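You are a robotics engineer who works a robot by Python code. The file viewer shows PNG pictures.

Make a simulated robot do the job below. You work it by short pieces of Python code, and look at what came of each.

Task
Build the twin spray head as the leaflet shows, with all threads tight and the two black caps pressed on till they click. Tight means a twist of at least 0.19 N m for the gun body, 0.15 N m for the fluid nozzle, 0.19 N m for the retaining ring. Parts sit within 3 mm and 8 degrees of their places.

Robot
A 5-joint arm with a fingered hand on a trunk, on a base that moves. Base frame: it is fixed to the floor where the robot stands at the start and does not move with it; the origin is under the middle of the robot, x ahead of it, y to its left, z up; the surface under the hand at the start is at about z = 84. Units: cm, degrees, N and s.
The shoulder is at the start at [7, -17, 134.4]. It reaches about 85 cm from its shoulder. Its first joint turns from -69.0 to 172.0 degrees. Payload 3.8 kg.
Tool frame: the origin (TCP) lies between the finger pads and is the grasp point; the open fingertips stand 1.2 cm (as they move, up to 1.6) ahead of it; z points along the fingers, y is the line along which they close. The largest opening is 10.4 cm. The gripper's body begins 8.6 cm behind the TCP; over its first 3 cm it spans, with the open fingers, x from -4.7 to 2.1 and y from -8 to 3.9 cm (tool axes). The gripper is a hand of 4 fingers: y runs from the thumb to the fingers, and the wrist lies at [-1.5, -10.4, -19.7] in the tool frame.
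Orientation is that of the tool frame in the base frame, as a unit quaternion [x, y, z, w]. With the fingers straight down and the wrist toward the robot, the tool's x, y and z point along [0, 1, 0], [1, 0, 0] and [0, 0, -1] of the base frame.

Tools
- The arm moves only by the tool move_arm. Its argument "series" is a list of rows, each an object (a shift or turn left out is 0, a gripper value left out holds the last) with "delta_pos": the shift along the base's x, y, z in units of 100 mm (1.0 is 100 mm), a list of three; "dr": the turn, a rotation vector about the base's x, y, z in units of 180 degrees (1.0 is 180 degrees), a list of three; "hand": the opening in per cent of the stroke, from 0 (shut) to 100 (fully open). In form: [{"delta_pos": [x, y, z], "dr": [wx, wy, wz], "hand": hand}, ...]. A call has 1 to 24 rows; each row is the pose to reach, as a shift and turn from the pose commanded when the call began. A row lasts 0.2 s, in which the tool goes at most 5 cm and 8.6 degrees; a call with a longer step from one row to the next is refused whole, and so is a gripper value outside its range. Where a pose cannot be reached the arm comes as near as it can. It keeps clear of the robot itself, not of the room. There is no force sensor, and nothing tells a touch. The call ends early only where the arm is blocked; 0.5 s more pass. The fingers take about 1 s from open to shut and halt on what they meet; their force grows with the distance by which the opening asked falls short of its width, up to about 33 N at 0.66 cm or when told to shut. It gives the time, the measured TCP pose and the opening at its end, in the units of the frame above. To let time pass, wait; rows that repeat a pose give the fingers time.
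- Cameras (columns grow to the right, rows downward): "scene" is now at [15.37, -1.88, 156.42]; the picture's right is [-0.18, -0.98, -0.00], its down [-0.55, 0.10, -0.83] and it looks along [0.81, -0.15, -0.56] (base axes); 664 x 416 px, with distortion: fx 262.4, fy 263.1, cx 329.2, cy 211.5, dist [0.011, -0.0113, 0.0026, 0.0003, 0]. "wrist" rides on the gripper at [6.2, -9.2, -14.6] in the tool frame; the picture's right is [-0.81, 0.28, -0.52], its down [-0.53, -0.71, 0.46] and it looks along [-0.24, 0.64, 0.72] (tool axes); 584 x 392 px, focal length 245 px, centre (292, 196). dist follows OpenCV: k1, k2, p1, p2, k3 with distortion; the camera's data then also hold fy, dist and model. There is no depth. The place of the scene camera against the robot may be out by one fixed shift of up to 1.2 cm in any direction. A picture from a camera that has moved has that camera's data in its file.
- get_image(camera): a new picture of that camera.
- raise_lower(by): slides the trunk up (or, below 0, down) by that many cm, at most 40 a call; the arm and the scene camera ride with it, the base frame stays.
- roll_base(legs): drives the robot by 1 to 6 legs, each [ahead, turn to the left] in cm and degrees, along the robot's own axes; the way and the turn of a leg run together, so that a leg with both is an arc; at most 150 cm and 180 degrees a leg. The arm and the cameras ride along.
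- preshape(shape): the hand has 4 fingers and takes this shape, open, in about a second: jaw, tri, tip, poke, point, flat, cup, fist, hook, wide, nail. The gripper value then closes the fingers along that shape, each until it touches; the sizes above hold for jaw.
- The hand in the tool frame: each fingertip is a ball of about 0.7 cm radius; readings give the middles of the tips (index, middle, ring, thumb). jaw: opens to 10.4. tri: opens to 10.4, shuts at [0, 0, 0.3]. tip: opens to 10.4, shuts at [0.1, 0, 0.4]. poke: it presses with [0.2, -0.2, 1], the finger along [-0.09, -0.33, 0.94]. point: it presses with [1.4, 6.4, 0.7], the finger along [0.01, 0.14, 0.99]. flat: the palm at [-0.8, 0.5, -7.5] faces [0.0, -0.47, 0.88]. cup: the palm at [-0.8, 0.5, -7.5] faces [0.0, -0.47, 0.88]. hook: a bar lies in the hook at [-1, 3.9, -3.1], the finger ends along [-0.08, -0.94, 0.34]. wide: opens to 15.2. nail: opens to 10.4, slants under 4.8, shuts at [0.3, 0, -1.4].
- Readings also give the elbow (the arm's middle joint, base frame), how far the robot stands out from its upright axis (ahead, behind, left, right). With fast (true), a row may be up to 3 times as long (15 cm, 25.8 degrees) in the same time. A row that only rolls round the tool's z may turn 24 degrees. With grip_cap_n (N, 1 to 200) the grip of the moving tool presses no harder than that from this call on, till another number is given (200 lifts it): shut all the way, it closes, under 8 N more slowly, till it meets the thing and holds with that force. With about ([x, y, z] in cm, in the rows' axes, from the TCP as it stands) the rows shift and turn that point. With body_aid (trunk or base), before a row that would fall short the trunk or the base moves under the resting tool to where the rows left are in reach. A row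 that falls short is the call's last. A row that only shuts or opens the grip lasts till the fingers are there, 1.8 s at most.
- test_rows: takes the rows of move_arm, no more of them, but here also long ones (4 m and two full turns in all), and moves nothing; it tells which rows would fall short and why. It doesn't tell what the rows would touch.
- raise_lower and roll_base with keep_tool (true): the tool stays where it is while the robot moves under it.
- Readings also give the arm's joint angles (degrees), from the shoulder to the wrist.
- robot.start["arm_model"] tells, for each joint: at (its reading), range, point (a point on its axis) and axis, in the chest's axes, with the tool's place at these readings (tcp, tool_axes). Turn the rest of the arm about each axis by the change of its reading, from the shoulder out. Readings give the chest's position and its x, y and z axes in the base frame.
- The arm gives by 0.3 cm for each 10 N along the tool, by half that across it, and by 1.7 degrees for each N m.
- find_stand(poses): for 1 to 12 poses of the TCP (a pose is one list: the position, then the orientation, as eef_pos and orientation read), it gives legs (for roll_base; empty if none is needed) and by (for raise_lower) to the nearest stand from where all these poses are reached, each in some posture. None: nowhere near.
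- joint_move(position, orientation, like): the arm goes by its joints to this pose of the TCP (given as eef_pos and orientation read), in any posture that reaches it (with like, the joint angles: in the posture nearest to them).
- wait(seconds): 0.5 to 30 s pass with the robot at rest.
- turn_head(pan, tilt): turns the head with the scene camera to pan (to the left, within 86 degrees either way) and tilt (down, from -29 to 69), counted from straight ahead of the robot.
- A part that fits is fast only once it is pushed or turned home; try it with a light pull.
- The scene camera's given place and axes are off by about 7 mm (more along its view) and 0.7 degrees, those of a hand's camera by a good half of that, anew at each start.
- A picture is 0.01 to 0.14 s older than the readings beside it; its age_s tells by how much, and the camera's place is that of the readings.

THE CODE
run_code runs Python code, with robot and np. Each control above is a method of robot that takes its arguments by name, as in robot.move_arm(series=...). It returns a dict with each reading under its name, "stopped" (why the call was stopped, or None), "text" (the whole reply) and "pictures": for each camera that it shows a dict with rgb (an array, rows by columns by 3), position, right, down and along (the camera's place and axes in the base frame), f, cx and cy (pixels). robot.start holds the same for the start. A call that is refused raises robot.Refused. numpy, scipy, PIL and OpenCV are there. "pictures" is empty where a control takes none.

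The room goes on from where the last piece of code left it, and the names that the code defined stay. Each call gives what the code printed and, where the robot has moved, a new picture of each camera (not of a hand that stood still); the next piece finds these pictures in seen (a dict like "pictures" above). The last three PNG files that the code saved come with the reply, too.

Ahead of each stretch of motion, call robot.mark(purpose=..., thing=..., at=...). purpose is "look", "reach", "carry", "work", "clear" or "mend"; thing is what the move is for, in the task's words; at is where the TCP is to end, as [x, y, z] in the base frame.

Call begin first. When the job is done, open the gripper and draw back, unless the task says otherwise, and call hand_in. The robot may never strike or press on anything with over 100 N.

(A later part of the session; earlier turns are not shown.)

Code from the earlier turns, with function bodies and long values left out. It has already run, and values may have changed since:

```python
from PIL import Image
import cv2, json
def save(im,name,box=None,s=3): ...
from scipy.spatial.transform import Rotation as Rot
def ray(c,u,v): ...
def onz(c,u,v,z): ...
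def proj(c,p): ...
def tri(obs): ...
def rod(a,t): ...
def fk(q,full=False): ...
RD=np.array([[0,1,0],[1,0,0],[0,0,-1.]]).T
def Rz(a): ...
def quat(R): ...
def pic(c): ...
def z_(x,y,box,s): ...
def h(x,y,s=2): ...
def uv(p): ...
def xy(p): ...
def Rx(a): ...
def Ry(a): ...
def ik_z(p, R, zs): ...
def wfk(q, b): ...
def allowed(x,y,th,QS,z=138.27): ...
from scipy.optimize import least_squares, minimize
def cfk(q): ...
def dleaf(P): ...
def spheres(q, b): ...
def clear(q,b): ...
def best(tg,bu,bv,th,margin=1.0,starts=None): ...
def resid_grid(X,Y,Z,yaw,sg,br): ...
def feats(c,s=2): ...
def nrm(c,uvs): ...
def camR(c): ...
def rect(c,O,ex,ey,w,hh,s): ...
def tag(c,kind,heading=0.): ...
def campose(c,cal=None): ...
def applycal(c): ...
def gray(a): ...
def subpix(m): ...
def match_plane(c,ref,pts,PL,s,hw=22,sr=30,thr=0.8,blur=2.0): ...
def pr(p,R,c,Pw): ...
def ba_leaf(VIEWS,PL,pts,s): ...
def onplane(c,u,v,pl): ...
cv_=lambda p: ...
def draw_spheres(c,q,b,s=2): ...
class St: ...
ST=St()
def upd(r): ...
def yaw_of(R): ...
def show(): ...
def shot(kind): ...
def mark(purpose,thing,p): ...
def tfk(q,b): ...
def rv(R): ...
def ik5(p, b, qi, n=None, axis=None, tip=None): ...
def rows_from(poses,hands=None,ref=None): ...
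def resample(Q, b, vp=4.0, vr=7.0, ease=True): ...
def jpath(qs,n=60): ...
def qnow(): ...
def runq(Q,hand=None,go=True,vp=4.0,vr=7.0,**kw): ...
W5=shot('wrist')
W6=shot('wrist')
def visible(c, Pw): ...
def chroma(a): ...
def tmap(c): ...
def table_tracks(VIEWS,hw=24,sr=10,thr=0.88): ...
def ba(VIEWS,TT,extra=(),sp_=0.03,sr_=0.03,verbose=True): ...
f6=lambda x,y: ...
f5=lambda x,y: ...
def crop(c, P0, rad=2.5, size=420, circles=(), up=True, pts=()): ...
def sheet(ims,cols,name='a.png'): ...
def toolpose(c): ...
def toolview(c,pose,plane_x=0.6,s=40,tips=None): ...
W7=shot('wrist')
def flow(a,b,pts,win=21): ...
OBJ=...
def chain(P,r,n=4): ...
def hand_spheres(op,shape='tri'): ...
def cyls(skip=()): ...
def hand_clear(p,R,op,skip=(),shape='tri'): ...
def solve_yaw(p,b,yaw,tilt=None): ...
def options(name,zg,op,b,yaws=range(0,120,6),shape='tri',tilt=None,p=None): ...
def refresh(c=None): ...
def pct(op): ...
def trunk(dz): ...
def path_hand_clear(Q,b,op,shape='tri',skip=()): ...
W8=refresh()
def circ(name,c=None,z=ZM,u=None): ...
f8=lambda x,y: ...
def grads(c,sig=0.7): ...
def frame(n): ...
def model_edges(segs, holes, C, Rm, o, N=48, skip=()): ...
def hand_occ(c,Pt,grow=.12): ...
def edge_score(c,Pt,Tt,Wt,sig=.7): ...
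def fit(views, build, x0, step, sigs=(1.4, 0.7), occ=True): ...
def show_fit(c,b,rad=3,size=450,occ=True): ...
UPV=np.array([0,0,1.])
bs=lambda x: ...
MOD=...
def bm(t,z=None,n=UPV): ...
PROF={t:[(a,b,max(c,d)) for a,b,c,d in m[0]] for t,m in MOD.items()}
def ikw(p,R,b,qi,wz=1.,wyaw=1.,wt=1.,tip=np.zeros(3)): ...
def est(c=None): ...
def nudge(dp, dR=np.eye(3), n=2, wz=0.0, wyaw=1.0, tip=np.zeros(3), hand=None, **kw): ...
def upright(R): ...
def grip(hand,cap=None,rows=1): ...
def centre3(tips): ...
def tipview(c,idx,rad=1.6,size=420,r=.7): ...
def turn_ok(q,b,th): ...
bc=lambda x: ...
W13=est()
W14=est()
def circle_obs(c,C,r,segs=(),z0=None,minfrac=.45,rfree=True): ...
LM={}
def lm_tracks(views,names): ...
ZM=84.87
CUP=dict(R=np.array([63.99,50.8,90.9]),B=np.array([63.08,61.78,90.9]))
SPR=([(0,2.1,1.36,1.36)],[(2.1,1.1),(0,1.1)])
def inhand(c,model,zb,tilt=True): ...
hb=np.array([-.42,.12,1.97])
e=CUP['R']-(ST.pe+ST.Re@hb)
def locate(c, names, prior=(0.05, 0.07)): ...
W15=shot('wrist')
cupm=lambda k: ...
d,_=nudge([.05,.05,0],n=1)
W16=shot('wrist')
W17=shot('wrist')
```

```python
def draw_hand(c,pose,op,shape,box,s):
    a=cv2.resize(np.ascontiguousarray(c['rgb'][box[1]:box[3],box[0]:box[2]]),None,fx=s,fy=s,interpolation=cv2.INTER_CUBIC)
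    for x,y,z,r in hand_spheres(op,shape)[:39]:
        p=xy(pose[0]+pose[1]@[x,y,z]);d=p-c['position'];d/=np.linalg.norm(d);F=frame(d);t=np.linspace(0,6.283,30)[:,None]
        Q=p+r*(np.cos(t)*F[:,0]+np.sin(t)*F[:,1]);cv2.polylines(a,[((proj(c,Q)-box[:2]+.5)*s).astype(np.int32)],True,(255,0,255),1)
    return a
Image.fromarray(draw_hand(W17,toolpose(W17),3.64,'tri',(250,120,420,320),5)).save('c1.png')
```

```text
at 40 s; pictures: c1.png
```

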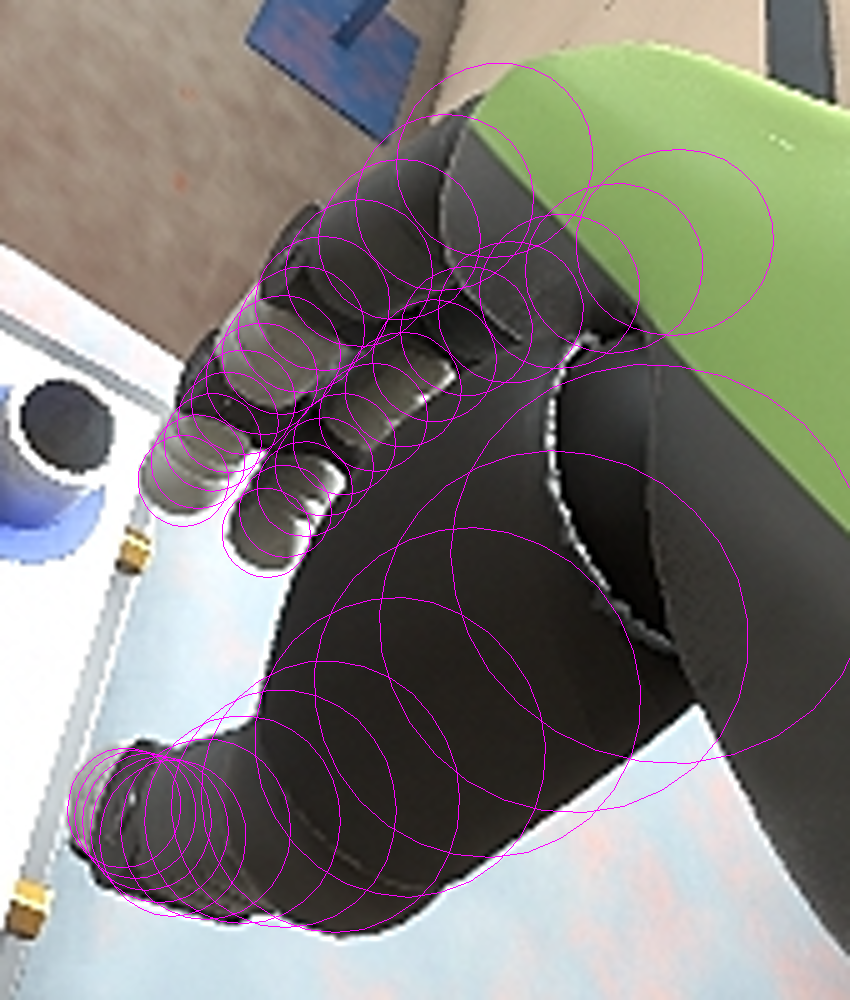

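```python
_hs=hand_spheres
def hand_spheres(op,shape='tri'):
    a=op/2+.78
    return np.vstack([_hs(op,shape),[.3,np.interp(a,[.7,3.08,5.85],[-2.2,-3.,-3.4]),-7.2,1.85]])
MOD['needle']=([(0,1.0,.72,.72),(1.0,1.75,.18,.18),(1.75,2.9,.56,.56),(2.9,3.3,.56,.2),(3.3,7.75,.18,.18)],[]);PROF['needle']=[(a,b,max(c,d)) for a,b,c,d in MOD['needle'][0]]
LMD=dict(dia=(.56,.7),wash=(.4,.67),piston=(2.85,.69),body=(8.5,.28),cap=(1.9,.91),ac=(3.35,.49),ring=(2.4,1.49),noz=(2.1,.24))
def refit_mat():
    for k,o in list(OBJ.items()):
        t=o[0]
        if t not in MOD or len(o)>3: continue
        vs=[W5,W6,W7]+([W8] if k in('pistA','bodyB','diaA','washA','washB','nozB','acA','capA') else [])
        x,s=fit(vs,bm(t,ZM),o[1:3],.08);OBJ[k]=(t,x[0],x[1])
    for k,o in OBJ.items():
        if o[0] in LMD and len(o)==3: z,r=LMD[o[0]];LM[k]=(np.r_[o[1:3],ZM+z],r,cyls([k])[0]+[0,0,0,0,.15])
refit_mat();print({k:np.round(o[1:3],2).tolist() for k,o in OBJ.items()})
def matlm(c,skip=(),n=7):
    ks=[k for k in LM if k in OBJ and len(OBJ[k])==3 and k not in skip];ks.sort(key=lambda k:np.linalg.norm(LM[k][0]-uv(c['position'])));return ks
g=np.array([*OBJ['sprB'][1:3],86.8])
print(turn_ok(ST.q,ST.b,52))
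mark('reach','spring',g)
upd(robot.roll_base(legs=[[0,51.5-ST.b[2]],[3.7,0]]));show()
options('sprB',86.8,3.5,ST.b,yaws=range(15,30,3),tilt=(-3,0))
```

```text
{'sprB': [99.32, -2.26], 'pistA': [92.31, -14.49], 'pistB': [101.08, -16.69], 'ndlA': [88.87, -0.75], 'ndlB': [102.73, 1.43], 'bodyB': [84.27, 7.11], 'bodyR': [85.74, -17.9], 'diaA': [79.51, 14.07], 'diaB': [93.23, 0.07], 'washA': [82.35, -3.9], 'washB': [93.5, 11.46], 'nozA': [90.2, 7.34], 'nozB': [100.03, 13.99], 'acA': [83.38, -8.62], 'acB': [95.67, 6.69], 'ringR': [92.54, -7.31], 'ringB': [102.1, -10.7], 'capA': [94.87, 16.45], 'capB': [104.75, -2.8], 'peg0': [87.62, 7.13], 'peg1': [86.49, 14.23], 'peg2': [100.3, 16.83], 'peg3': [101.41, 9.02]}
3.905336865718626
t 44.1 p [ 82.77   0.13 103.45] yaw 41.8 z-axis [-0.22  0.05] q [-53.7  90.4  82.    2.1  98.4] b [ 14.97   7.95  51.76 147.64] op 3.64 stop None
15 hand 0.7 ndlB [(119.6, [-65, 111, 53, 13, 142], 3.8)]
18 hand 0.5 ndlB [(118.7, [-63, 110, 52, 15, 138], 3.2)]
21 hand 0.4 ndlB [(117.8, [-61, 109, 51, 18, 135], 2.6)]
24 hand 0.3 ndlB [(116.9, [-59, 108, 50, 21, 131], 1.9)]
27 hand 0.3 ndlB [(116.0, [-58, 108, 49, 25, 128], 1.2)]
at 44 s; pictures: scene, wrist
```

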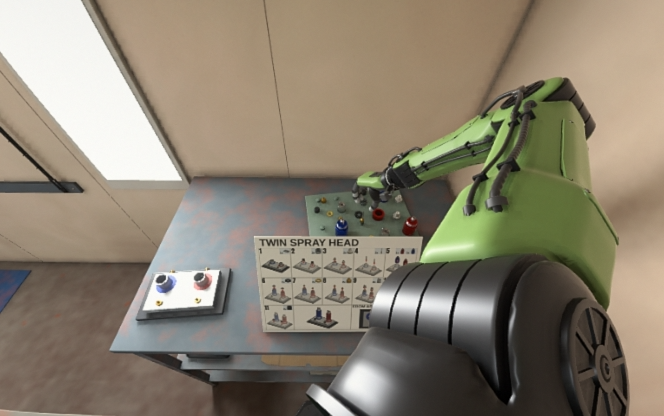

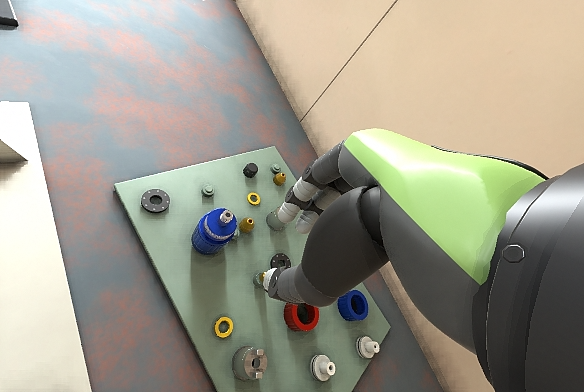

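```python
def above(g,yaw,op,zstop,tilt=None,shape='tri',skip=()):
    s,R=solve_yaw(g,ST.b,yaw,tilt);zt,qg=max(s,key=lambda a:a[0]);ca=clear(qg,(*ST.b[:3],zt)).min()
    print('trunk',round(zt,1),qg,'arm clear %.1f'%ca,'hand',hand_clear(g,R,op or 3,skip,shape))
    assert ca>0.3
    Q=jpath([qnow(),qg]);assert path_hand_clear(Q,ST.b,6,shape)[0]>2.5
    assert runq(Q,hand=None if op is None else pct(op))
    trunk(zstop-ST.p[2]);show();return R
Rg=above(g,18,3.5,94.5,(-3,0),skip=['sprB'])
W18=shot('wrist');print(locate(W18,matlm(W18)));est(W18);print(ST.pe)
x,s=fit([W18],lambda x:(*SPR,np.array([x[0],x[1],ZM]),UPV),g[:2],.1);print(x,s,g)
S18=shot('scene');save(S18,'c2.png',(230,100,480,330),4)
sheet([show_fit(W18,(*SPR,np.r_[g[:2],ZM],UPV),3,500),show_fit(W18,bm('needle',ZM)(OBJ['ndlB'][1:3]),5,500)],2,'c1.png')
```

```text
trunk 118.7 [-62.97 109.71  52.28  15.44 138.27] arm clear 3.2 hand (np.float64(0.52520072067391), 'ndlB')
t 49.1 p [99.19 -2.18 94.61] yaw 17.8 z-axis [2.8  0.85] q [-63.2 109.8  52.3  15.2 138.6] b [ 14.89   8.07  51.75 126.61] op 3.64 stop None
(['acB', 'nozA', 'ringR', 'washB', 'capB', 'ringB', 'capA', 'nozB', 'pistB'], array([-0.02, -0.  , -0.02,  0.07, -0.03,  0.12]), array([ 0.34,  0.44, -0.5 ,  0.57, -0.03, -0.11,  0.51, -0.66,  0.89, -0.37, -0.01,  0.26, -0.18, -0.03,  0.01,  0.04, -0.26, -0.13]))
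[99.25 -2.2  94.58]
[99.28 -2.37] 1.0185091420051475 [99.32 -2.26 86.8 ]
at 49 s; pictures: scene, wrist, c2.png, c1.png
```

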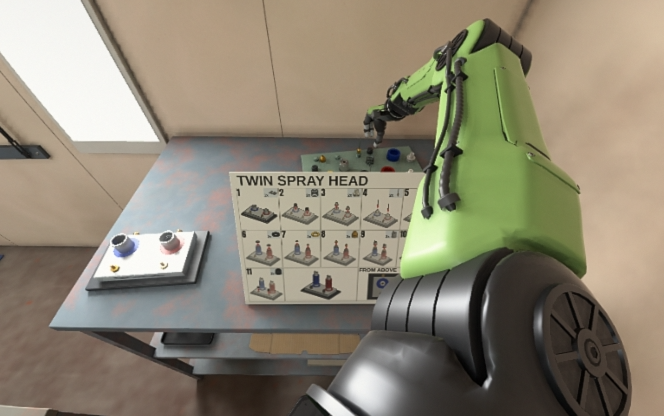

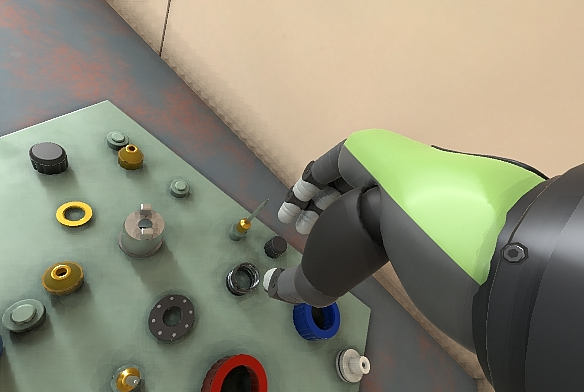

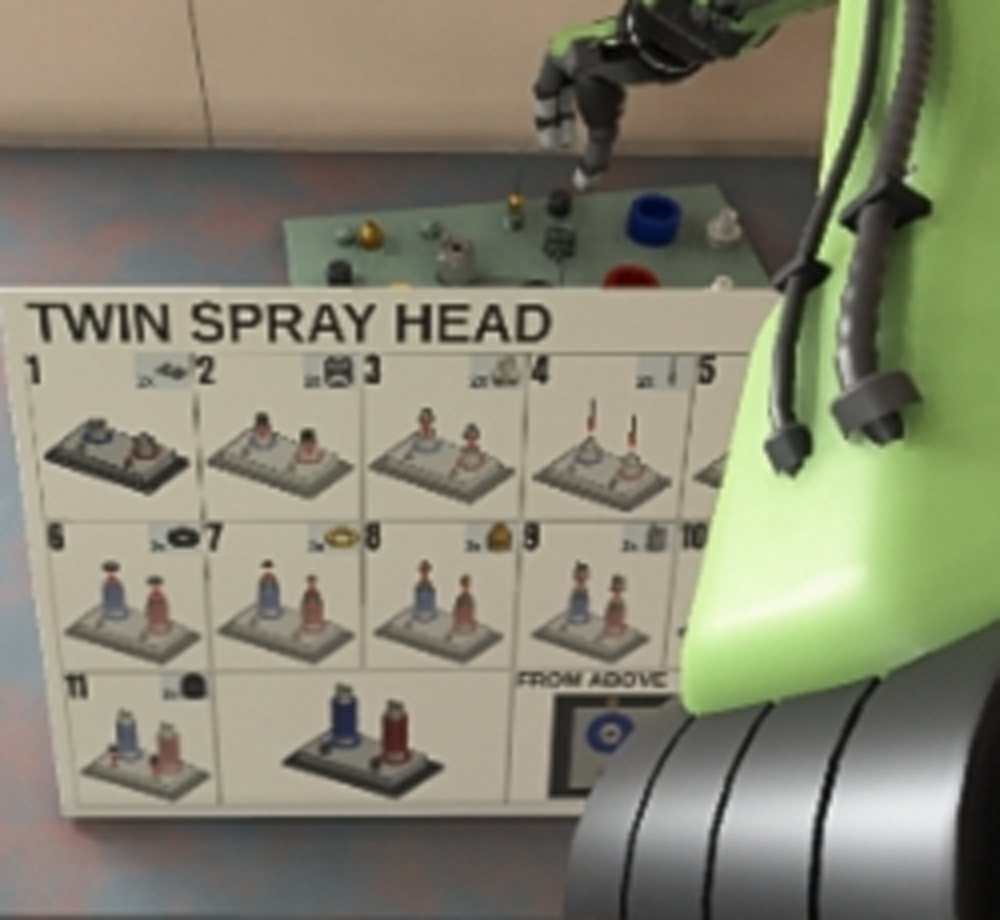

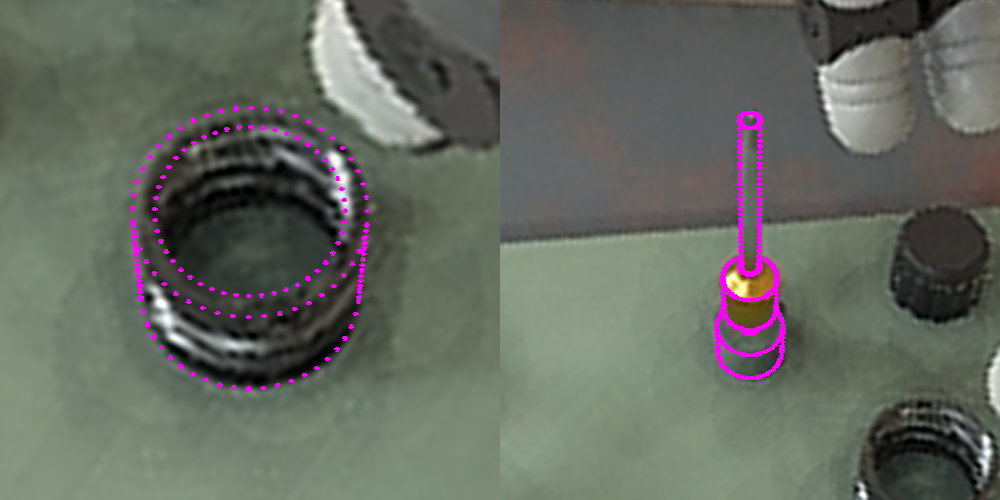

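```python
g=np.array([99.33,-2.42,86.8])
d,_=nudge([g[0]-ST.pe[0],g[1]-ST.pe[1],0],n=1);trunk(g[2]-(ST.pe[2]+d[2]));show()
grip(0,cap=6);print(ST.tips,ST.op,centre3(ST.tips))
W19=shot('wrist');print(locate(W19,matlm(W19))[:2]);est(W19);print(ST.pe)
x,s=fit([W19],lambda x:(*SPR,np.array([x[0],x[1],ZM]),UPV),g[:2],.1);hb=ST.Re.T@(np.r_[x,ZM]-ST.pe);hn=ST.Re.T@UPV;print(x,s,hb,hn)
sheet([show_fit(W19,(*SPR,np.r_[x,ZM],UPV),3,500)],1,'c1.png')
```

```text
t 51.2 p [99.28 -2.48 86.84] yaw 17.8 z-axis [2.85 0.95] q [-63.  109.6  51.8  15.9 138.4] b [ 14.92   8.02  51.75 118.59] op 3.64 stop None
[[ 0.76  1.86  0.37]
 [-0.96  1.67  0.43]
 [-2.46 -0.69 -6.1 ]
 [-0.09 -1.6   0.3 ]] 2.11 (array([0.07, 0.19]), np.float64(1.801673165653848))
(['nozA', 'acB', 'ringR', 'washB', 'ringB', 'capA', 'nozB', 'pistB'], array([ 0.05, -0.05, -0.02, -0.  , -0.02, -0.04]))
[99.31 -2.45 86.71]
[99.61 -2.3 ] 1.0367644854278801 [0.05 0.23 1.85] [ 0.    0.05 -1.  ]
at 53 s; pictures: scene, wrist, c1.png
```

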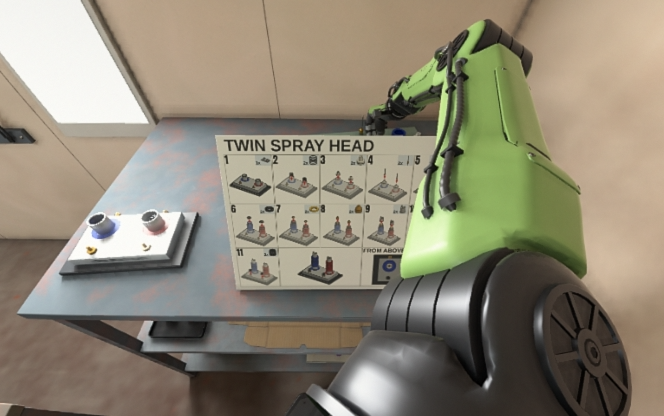

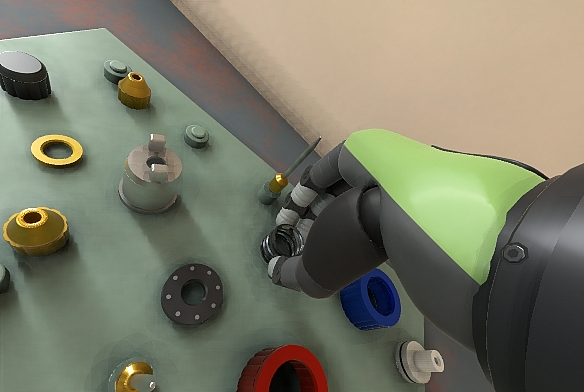

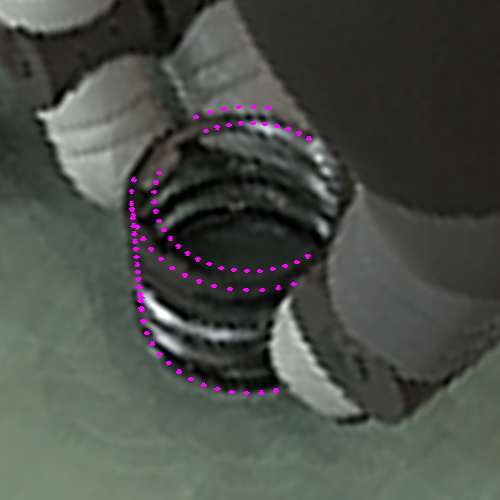

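```python
OBJ.pop('sprB');OBJ['cupR']=('cup',*CUP['R'][:2],87.52);OBJ['cupB']=('cup',*CUP['B'][:2],87.52);PROF['cup']=[(0,3.38,1.8)]
mark('carry','spring',CUP['B']+[0,0,1.3])
trunk(142-ST.b[3]);print(turn_ok(ST.q,(12.6,5.1,*ST.b[2:]),108))
assert turn_ok(ST.q,(12.6,5.1,*ST.b[2:]),108)>2
upd(robot.roll_base(legs=[[-3.7,0],[0,108-ST.b[2]]]));show()
W20=shot('wrist');print(locate(W20,['discR','discB','cupB','cupR'])[:2])
xx,s=fit([W20],inhand(W20,SPR,hb[2]),[*hb[:2],0,.05],[.05,.05,.03,.03]);print(xx,s,ST.tips)
sheet([show_fit(W20,inhand(W20,SPR,hb[2])(xx),2.6,500),show_fit(W20,inhand(W20,SPR,hb[2])([*hb[:2],0,.05]),2.6,500)],2,'c1.png')
options(None,0,3,ST.b,yaws=range(80,150,12),p=CUP['B']+[0,0,1.3])
```

```text
16.72560482744571
t 59.4 p [ 68.63  69.03 110.08] yaw 73.8 z-axis [1.12 2.7 ] q [-63.5 109.9  51.8  15.6 138.5] b [ 12.59   5.09 107.58 142.06] op 2.13 stop None
(['discB', 'cupB'], array([-0.01,  0.01, -0.  ,  0.02, -0.01,  0.  ]))
[-0.1   0.29  0.1   0.15] 1.4175190076984814 [[ 0.76  1.86  0.37]
 [-0.96  1.67  0.43]
 [-2.61 -0.49 -6.44]
 [-0.09 -1.6   0.3 ]]
80 hand 0.4 cupB [(132.7, [-59, 100, 72, 2, 123], 12.3)]
92 hand 0.4 cupB [(131.3, [-55, 98, 68, 13, 111], 11.2)]
104 hand 0.4 cupB [(129.5, [-53, 98, 63, 25, 101], 10.6)]
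116 hand 0.4 cupB [(126.9, [-53, 99, 57, 38, 92], 10.2)]
128 hand 0.4 cupB [(123.3, [-52, 102, 50, 52, 85], 9.3)]
140 hand 0.4 cupB [(94.5, [-47, 118, 7, 105, 93], 5.2), (118.2, [-52, 105, 41, 68, 79], 8.2)]
at 59 s; pictures: scene, wrist, c1.png
```

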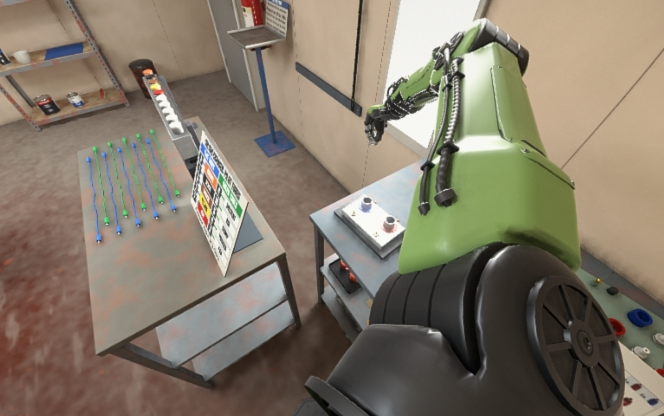

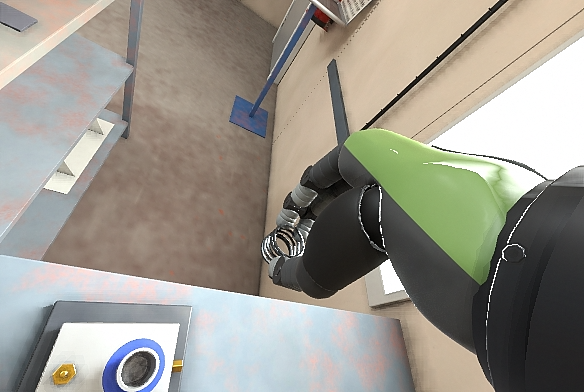

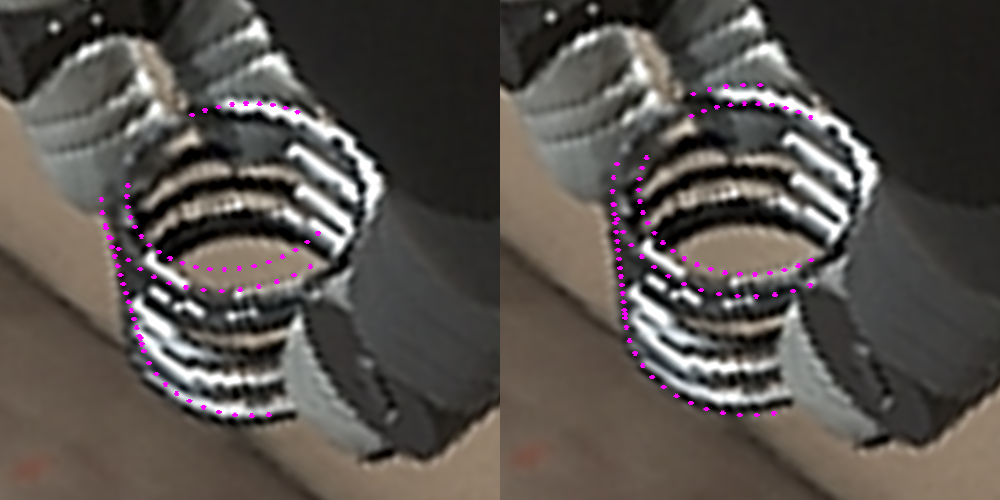

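```python
def tilt_of(hn):
    # tool-frame turn that makes the part's axis hn upright
    hn=np.array(hn,float)/np.linalg.norm(hn);a=np.cross(hn,[0,0,-1.]);return np.degrees(a[:2]*np.arcsin(np.linalg.norm(a))/(np.linalg.norm(a)+1e-12))
def place_above(T,hb,hn,yaw,gap,shape='tri',skip=()):
    tl=tilt_of(hn);R=Rz(yaw)@RD@Rot.from_rotvec(np.radians([*tl,0])).as_matrix();g=np.array(T)-R@hb
    s,R=solve_yaw(g,ST.b,yaw,tl);zt,qg=max(s,key=lambda a:a[0]);ca=clear(qg,(*ST.b[:3],zt-1.5)).min();print('trunk',round(zt,1),qg,'arm clear %.1f'%ca)
    assert ca>.3 and ST.b[3]-zt>gap-.01
    Q=jpath([qnow(),qg]);assert min((lambda f:f[0]+f[1]@hb)(tfk(q,ST.b))[2] for q in Q)>T[2]+min(gap,1.5)
    assert runq(Q)
    trunk(g[2]+gap-ST.p[2]);show()
ALM=['discR','discB','cupB','cupR']
def look(T,hb,lms=None):
    c=shot('wrist');r=locate(c,lms or ALM);est(c);e=ST.pe+ST.Re@hb-np.array(T);print(r[0],r[1],'res',np.abs(r[2]).max().round(2) if len(r[2]) else None,'err',e);return c,e
def correct(e,gap,hb=np.zeros(3),hn=None,tol=.035):
    dz=0;dR=np.eye(3)
    if hn is not None:
        a=np.cross(ST.Re@hn/np.linalg.norm(hn),UPV)
        if np.linalg.norm(a)>np.radians(.6): dR=Rot.from_rotvec(a).as_matrix()
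    if np.hypot(*e[:2])>tol or not np.allclose(dR,np.eye(3)): d,_=nudge([-e[0],-e[1],0],dR,n=1 if np.hypot(*e[:2])<.5 else 2,tip=hb);dz=d[2]
    if abs(gap-e[2]-dz)>.04: trunk(gap-e[2]-dz)
place_above(CUP['B'],hb,hn,92,2.5)
W21,e=look(CUP['B'],hb);correct(e,.3,hb,hn)
W22,e=look(CUP['B'],hb,['discB','discR'])
sheet([show_fit(W21,cupm('B'),4,500),show_fit(W22,cupm('B'),4,500),show_fit(W22,inhand(W22,SPR,hb[2])([*hb[:2],0,.05]),3,500)],3,'c1.png')
```

```text
trunk 132.3 [-51.82  93.89  69.27  10.81 106.02] arm clear 9.0
t 62.3 p [63.17 61.36 95.33] yaw 91.9 z-axis [-0.08  2.56] q [-52.2  94.3  69.1  11.  106.6] b [ 12.57   5.   107.53 134.69] op 2.13 stop None
['discB', 'cupB'] [ 0.05  0.11  0.04  0.03 -0.06  0.01] res 0.44 err [ 0.04 -0.02  2.6 ]
['discB'] [-0.01  0.02  0.    0.01  0.01  0.01] res 0.03 err [-0.09 -0.02  0.36]
at 64 s; pictures: scene, wrist, c1.png
```

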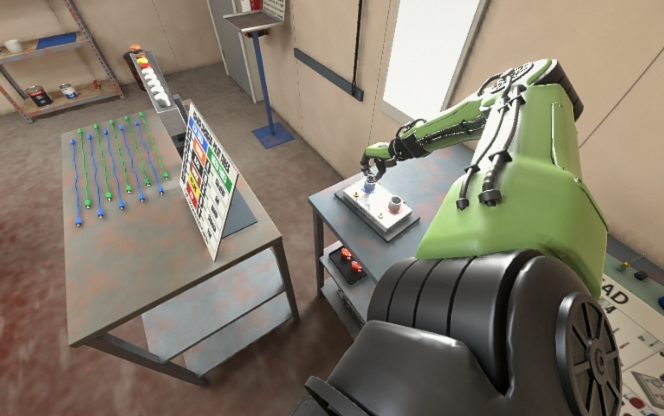

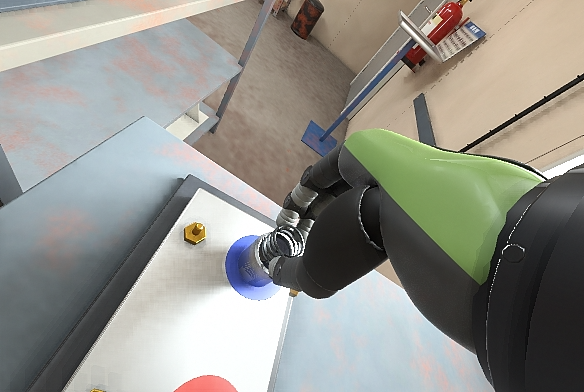

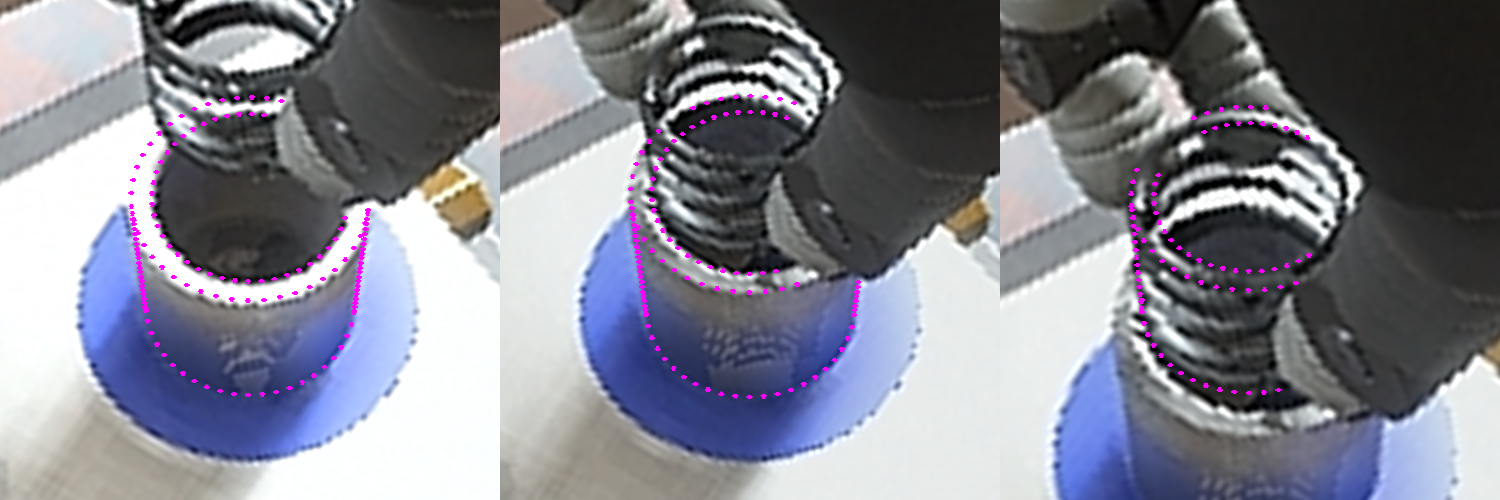

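```python
correct(e,-.55,hb)
W23,e=look(CUP['B'],hb,['discB','discR']);print(ST.tips)
sheet([show_fit(W23,inhand(W23,SPR,hb[2])([*hb[:2],0,.05]),3,500)],1,'c1.png')
```

```text
['discB'] [-0.01 -0.08 -0.02 -0.04  0.01 -0.01] res 0.06 err [ 0.06  0.03 -0.68]
[[ 0.76  1.86  0.37]
 [-0.96  1.67  0.43]
 [-2.61 -0.49 -6.44]
 [-0.09 -1.6   0.3 ]]
at 65 s; pictures: scene, wrist, c1.png
```

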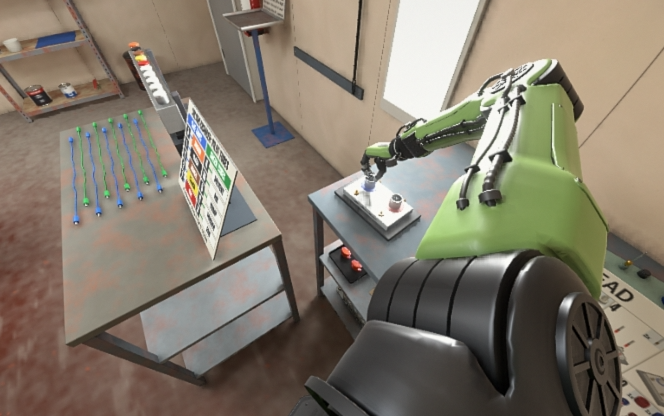

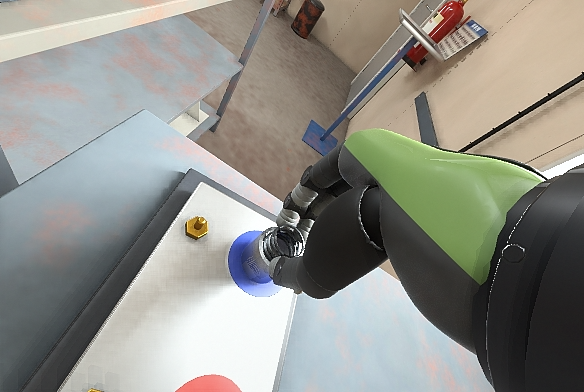

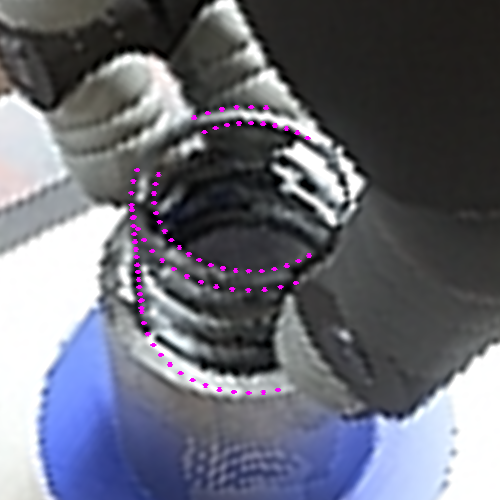

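```python
mark('clear','spring',ST.p+[0,0,11])
grip(pct(3.4));trunk(143-ST.b[3]);show()
W24=shot('wrist');print(locate(W24,ALM)[:2])
sheet([crop(c,CUP[k]-[0,0,1],2.6,500,[(CUP[k]-[0,0,dz],1.3) for dz in (1.0,3.1)]) for c,k in ((W24,'B'),(W17,'R'),(W13,'R'))],3,'c1.png')
def bestopt(name,zg,op,b,tilts=(0,),yaws=range(0,130,3),shape='tri',p=None,amin=1.5):
    p=np.array([*OBJ[name][1:3],zg]) if p is None else np.array(p);out=[]
    for tl in tilts:
        L_=[]
        for a in yaws:
            s,R=solve_yaw(p,b,a,(-tl,0))
            if not s: continue
            z,q=max(s,key=lambda a:a[0]);ca=clear(q,(*b[:3],z)).min();hc=hand_clear(p,R,op,[name],shape)
            if q[0]>-64.5 and q[1]<144 and q[2]>15: L_.append((a,z,ca,hc,q))
        G=[l for l in L_ if l[2]>amin]
        if G:
            l=max(G,key=lambda l:min(l[3][0],1.0)+.05*min(l[2],4));print(name,np.array(b[:3]),'tilt',tl,'yaws',G[0][0],G[-1][0],'best yaw',l[0],'z %.1f arm %.1f'%l[1:3],'hand %.1f %s'%l[3],l[4].round())
        else: print(name,np.array(b[:3]),'tilt',tl,'none',max([round(l[2],1) for l in L_]+[-9]))
for b in ((12.6,5.1,60),(12.6,5.1,45),(12.6,5.1,70)): bestopt('pistA',87.55,2.4,b)
for b in ((15,8,50),(15,0,50),(15,-5,52),(13,-8,65),(16,0,42),(13,-3,55)): bestopt('pistB',87.55,2.4,b,(0,4))
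```

```text
t 68.5 p [ 63.25  61.44 103.42] yaw 91.8 z-axis [-0.08  2.56] q [-52.3  94.5  69.   11.1 106.8] b [ 12.69   5.1  107.53 143.05] op 3.42 stop None
(['discB', 'cupB'], array([-0.08, -0.07, -0.03, -0.07,  0.06, -0.  ]))
pistA [12.6  5.1 60. ] tilt 0 yaws 9 36 best yaw 9 z 128.3 arm 4.2 hand 1.6 bodyR [-63.  88.  49.  13. 132.]
pistA [12.6  5.1 45. ] tilt 0 yaws 12 48 best yaw 12 z 123.0 arm 5.0 hand 1.6 bodyR [-64. 109.  58.  12. 137.]
pistA [12.6  5.1 70. ] tilt 0 yaws 3 18 best yaw 3 z 130.6 arm 3.1 hand 1.8 bodyR [-64.  77.  41.  14. 136.]
pistB [15  8 50] tilt 0 none -9
pistB [15  8 50] tilt 4 none -3.0
pistB [15  0 50] tilt 0 none -0.8
pistB [15  0 50] tilt 4 yaws 12 21 best yaw 12 z 116.6 arm 3.3 hand 1.9 ringB [-64. 109.  43.  22. 141.]
pistB [15 -5 52] tilt 0 yaws 24 30 best yaw 24 z 113.1 arm 3.1 hand 1.4 ringB [-63. 111.  36.  36. 135.]
pistB [15 -5 52] tilt 4 yaws 15 36 best yaw 15 z 117.7 arm 6.0 hand 1.8 ringB [-64. 110.  47.  18. 141.]
pistB [13 -8 65] tilt 0 none -9
pistB [13 -8 65] tilt 4 yaws 18 24 best yaw 18 z 117.6 arm 2.9 hand 1.7 ringB [-63.  96.  33.  28. 136.]
pistB [16  0 42] tilt 0 yaws 18 18 best yaw 18 z 111.1 arm 1.8 hand 1.6 ringB [-64. 121.  39.  34. 142.]
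pistB [16  0 42] tilt 4 yaws 12 27 best yaw 12 z 114.8 arm 4.5 hand 1.9 ringB [-64. 120.  48.  19. 145.]
pistB [13 -3 55] tilt 0 none -9
pistB [13 -3 55] tilt 4 none 1.2
at 69 s; pictures: scene, wrist, c1.png
```

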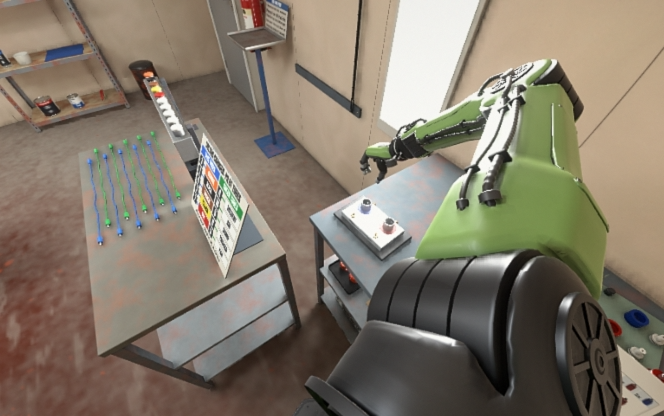

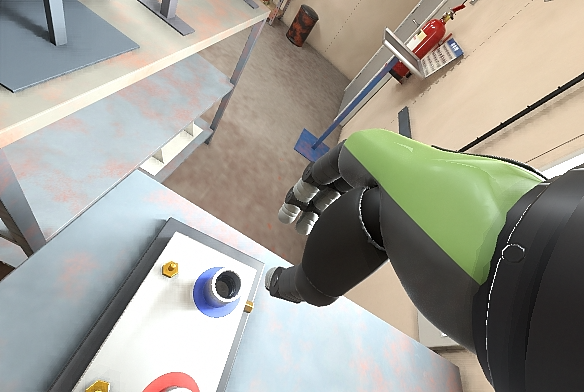

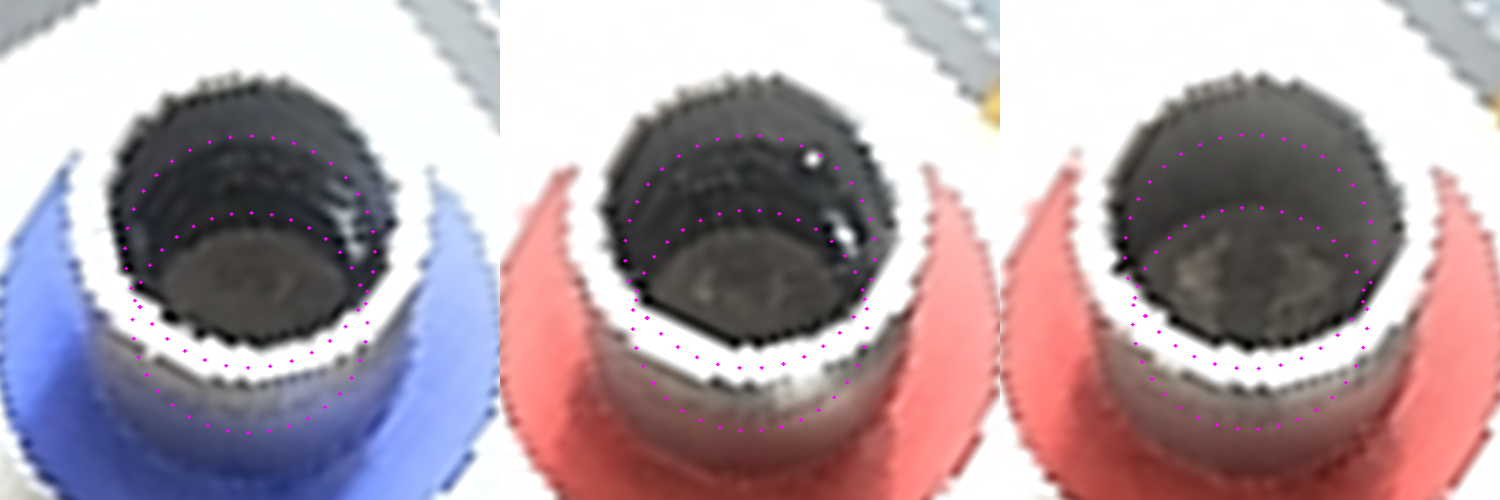

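```python
g=np.array([*OBJ['pistA'][1:3],87.6])
mark('reach','piston',g)
assert turn_ok(ST.q,ST.b,59)>2
upd(robot.roll_base(legs=[[0,59-ST.b[2]]]));show()
Rg=above(g,24,2.5,92.0,skip=['pistA'])
def seepart(k,model=None,z=None,rad=3):
    c=shot('wrist');r=locate(c,matlm(c,[k]));est(c);t=OBJ[k][0];f=(lambda x:(*(model or MOD[t]),np.array([x[0],x[1],z or ZM]),UPV))
    x,s=fit([c],f,OBJ[k][1:3],.08);print(len(r[0]),r[1],'tcp',ST.pe,k,x,'map',np.array(OBJ[k][1:3]),'score %.2f'%s)
    sheet([show_fit(c,f(x),rad,500)],1,'c1.png');return c,x
W25,x=seepart('pistA')
```

```text
t 71.3 p [ 88.41   4.67 103.63] yaw 43.5 z-axis [1.8  1.84] q [-52.3  94.5  69.   11.  106.8] b [ 12.66   5.07  59.18 143.05] op 3.42 stop None
trunk 126.2 [-56.9   86.04  42.6   27.08 115.15] arm clear 3.8 hand (np.float64(1.3068562177901724), 'bodyR')
t 75.6 p [ 92.28 -14.57  91.96] yaw 24.2 z-axis [ 0.13 -0.3 ] q [-56.9  86.   42.7  26.8 114.9] b [ 12.51   5.04  59.22 130.56] op 2.51 stop None
12 [ 0.08  0.03 -0.01  0.01  0.05  0.03] tcp [ 92.31 -14.54  92.03] pistA [ 92.36 -14.52] map [ 92.31 -14.49] score 1.50
at 76 s; pictures: scene, wrist, c1.png
```

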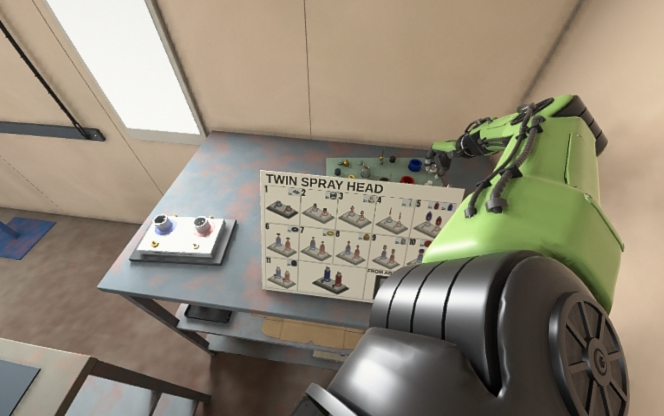

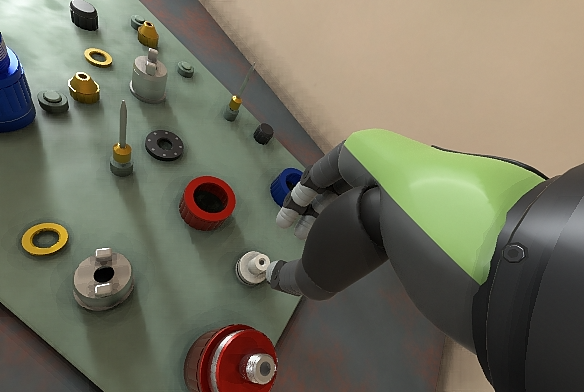

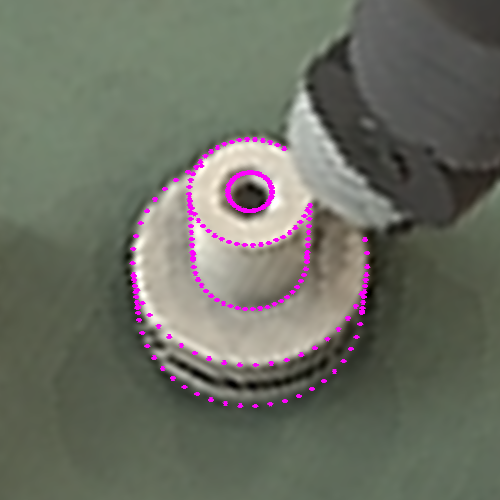

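```python
def held(c,t,z=None,x0=None,model=None):
    # where the part that stands on the mat is in the tool frame
    m=model or MOD[t];p,R=toolpose(c);z=z or ZM
    x,s=fit([c],lambda x:(*m,np.array([x[0],x[1],z]),UPV),p[:2] if x0 is None else x0,.08);return R.T@(np.r_[x,z]-p),R.T@UPV,x,s
def refit_hand(c,m,hb,hn,rad=2.8):
    f=inhand(c,m,hb[2]);x0=[*hb[:2],-hn[0]/hn[2],-hn[1]/hn[2]];x,s=fit([c],f,x0,[.04,.04,.02,.02]);x2,s2=fit([c],lambda y:f([*y,*x0[2:]]),x0[:2],.04)
    print('in hand: was',np.array(x0).round(3),'free',x.round(3),'%.2f'%s,'no tilt',x2.round(3),'%.2f'%s2);return x,[show_fit(c,f(x0),rad,500),show_fit(c,f(x),rad,500)]
trunk(87.5-ST.pe[2]);show()
grip(0,cap=6);print(ST.tips,ST.op,centre3(ST.tips))
W26=shot('wrist');print(locate(W26,matlm(W26,['pistA']))[1]);est(W26)
hb,hn,x,s=held(W26,'piston');print(ST.pe,hb,hn,x,s)
xx,ims=refit_hand(W26,MOD['piston'],hb,hn);sheet(ims,2,'c1.png')
```

```text
t 76.8 p [ 92.2  -14.62  87.51] yaw 24.2 z-axis [ 0.13 -0.3 ] q [-57.   86.   42.7  26.9 114.9] b [ 12.56   5.02  59.22 126.2 ] op 2.51 stop None
[[ 0.92  1.04  0.41]
 [-0.77  0.99  0.39]
 [-2.55 -0.69 -6.03]
 [ 0.06 -0.99  0.4 ]] 0.48 (array([0.1 , 0.19]), np.float64(1.1811354825103404))
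[ 0.03  0.01  0.02 -0.06  0.01  0.03]
[ 92.24 -14.56  87.49] [0.09 0.11 2.62] [-0. -0. -1.] [ 92.3  -14.44] 1.0356592732754188
in hand: was [ 0.09  0.11 -0.   -0.  ] free [-0.05  0.3   0.07 -0.1 ] 1.15 no tilt [0.09 0.11] 1.03
at 78 s; pictures: scene, wrist, c1.png
```

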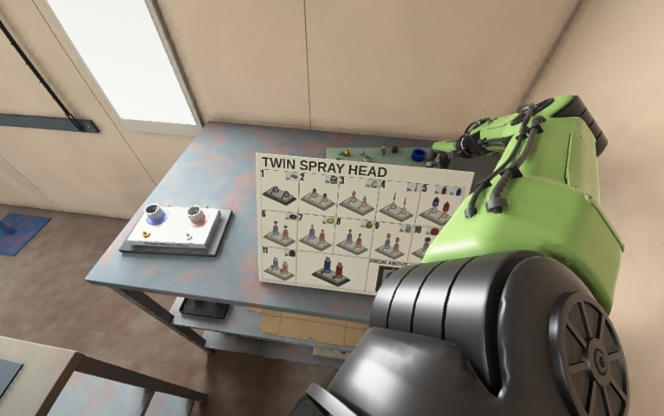

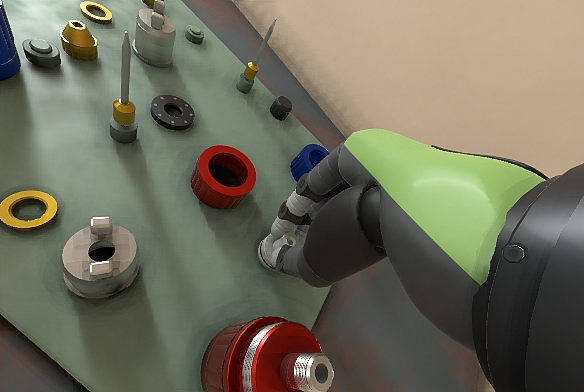

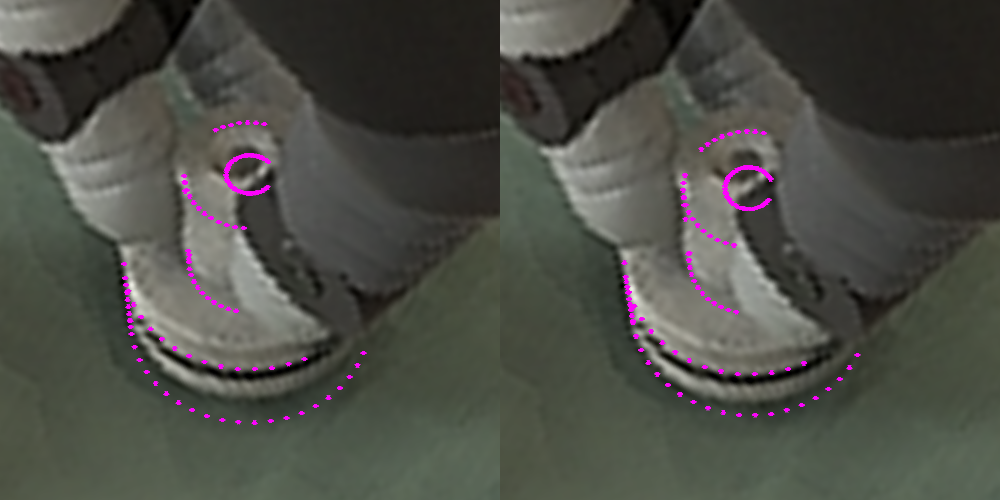

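```python
mark('carry','piston',CUP['R']+[0,0,1.5])
trunk(143-ST.b[3]);show();print(ST.tips)
W27=shot('wrist');print(locate(W27,matlm(W27,['pistA']))[1])
pm=lambda a,b,h=1.22,r=1.42:([(0,a,r,r),(a,b,r,r),(b,h,r,r),(h,2.85,.69,.69)],[(2.85,.25)])
x,s=fit([W25,W8,W18,W19][:2],lambda x:(*pm(x[2],x[3],x[4],x[5]),np.array([x[0],x[1],ZM]),UPV),[92.34,-14.5,.46,.8,1.22,1.42],.04,sigs=(.7,));print(x,s)
MOD['piston']=pm(*x[2:].round(2))
ims=[show_fit(W25,(*MOD['piston'],np.r_[x[:2],ZM],UPV),2.8,500)]
hb,hn,x,s=held(W26,'piston',x0=[92.5,-14.45]);print(hb,x,s)
xx,i2=refit_hand(W26,MOD['piston'],hb,hn);ims+=i2
xx,i2=refit_hand(W27,MOD['piston'],hb,hn);ims+=i2+[crop(W27,toolpose(W27)[0]-[0,0,1.2],2.8,500)];sheet(ims,3,'c1.png')
```

```text
t 80.8 p [ 92.15 -14.61 104.05] yaw 24.2 z-axis [ 0.17 -0.19] q [-56.9  85.9  42.9  26.7 114.8] b [ 12.66   4.89  59.22 143.03] op 0.48 stop None
[[ 0.92  1.04  0.41]
 [-0.77  0.99  0.39]
 [-2.47 -0.58 -6.57]
 [ 0.06 -0.99  0.4 ]]
[0.   0.03 0.01 0.02 0.07 0.07]
[ 92.34 -14.52   0.48   0.82   1.23   1.4 ] 1.4375423379488346
[-0.    0.34  2.62] [ 92.55 -14.43] 1.3006659966169076
in hand: was [-0.01  0.34 -0.   -0.  ] free [-0.07  0.42  0.06 -0.06] 1.47 no tilt [-0.01  0.34] 1.30
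in hand: was [-0.01  0.34 -0.   -0.  ] free [-0.05  0.36  0.04 -0.01] 1.76 no tilt [-0.01  0.33] 1.74
at 81 s; pictures: scene, wrist, c1.png
```

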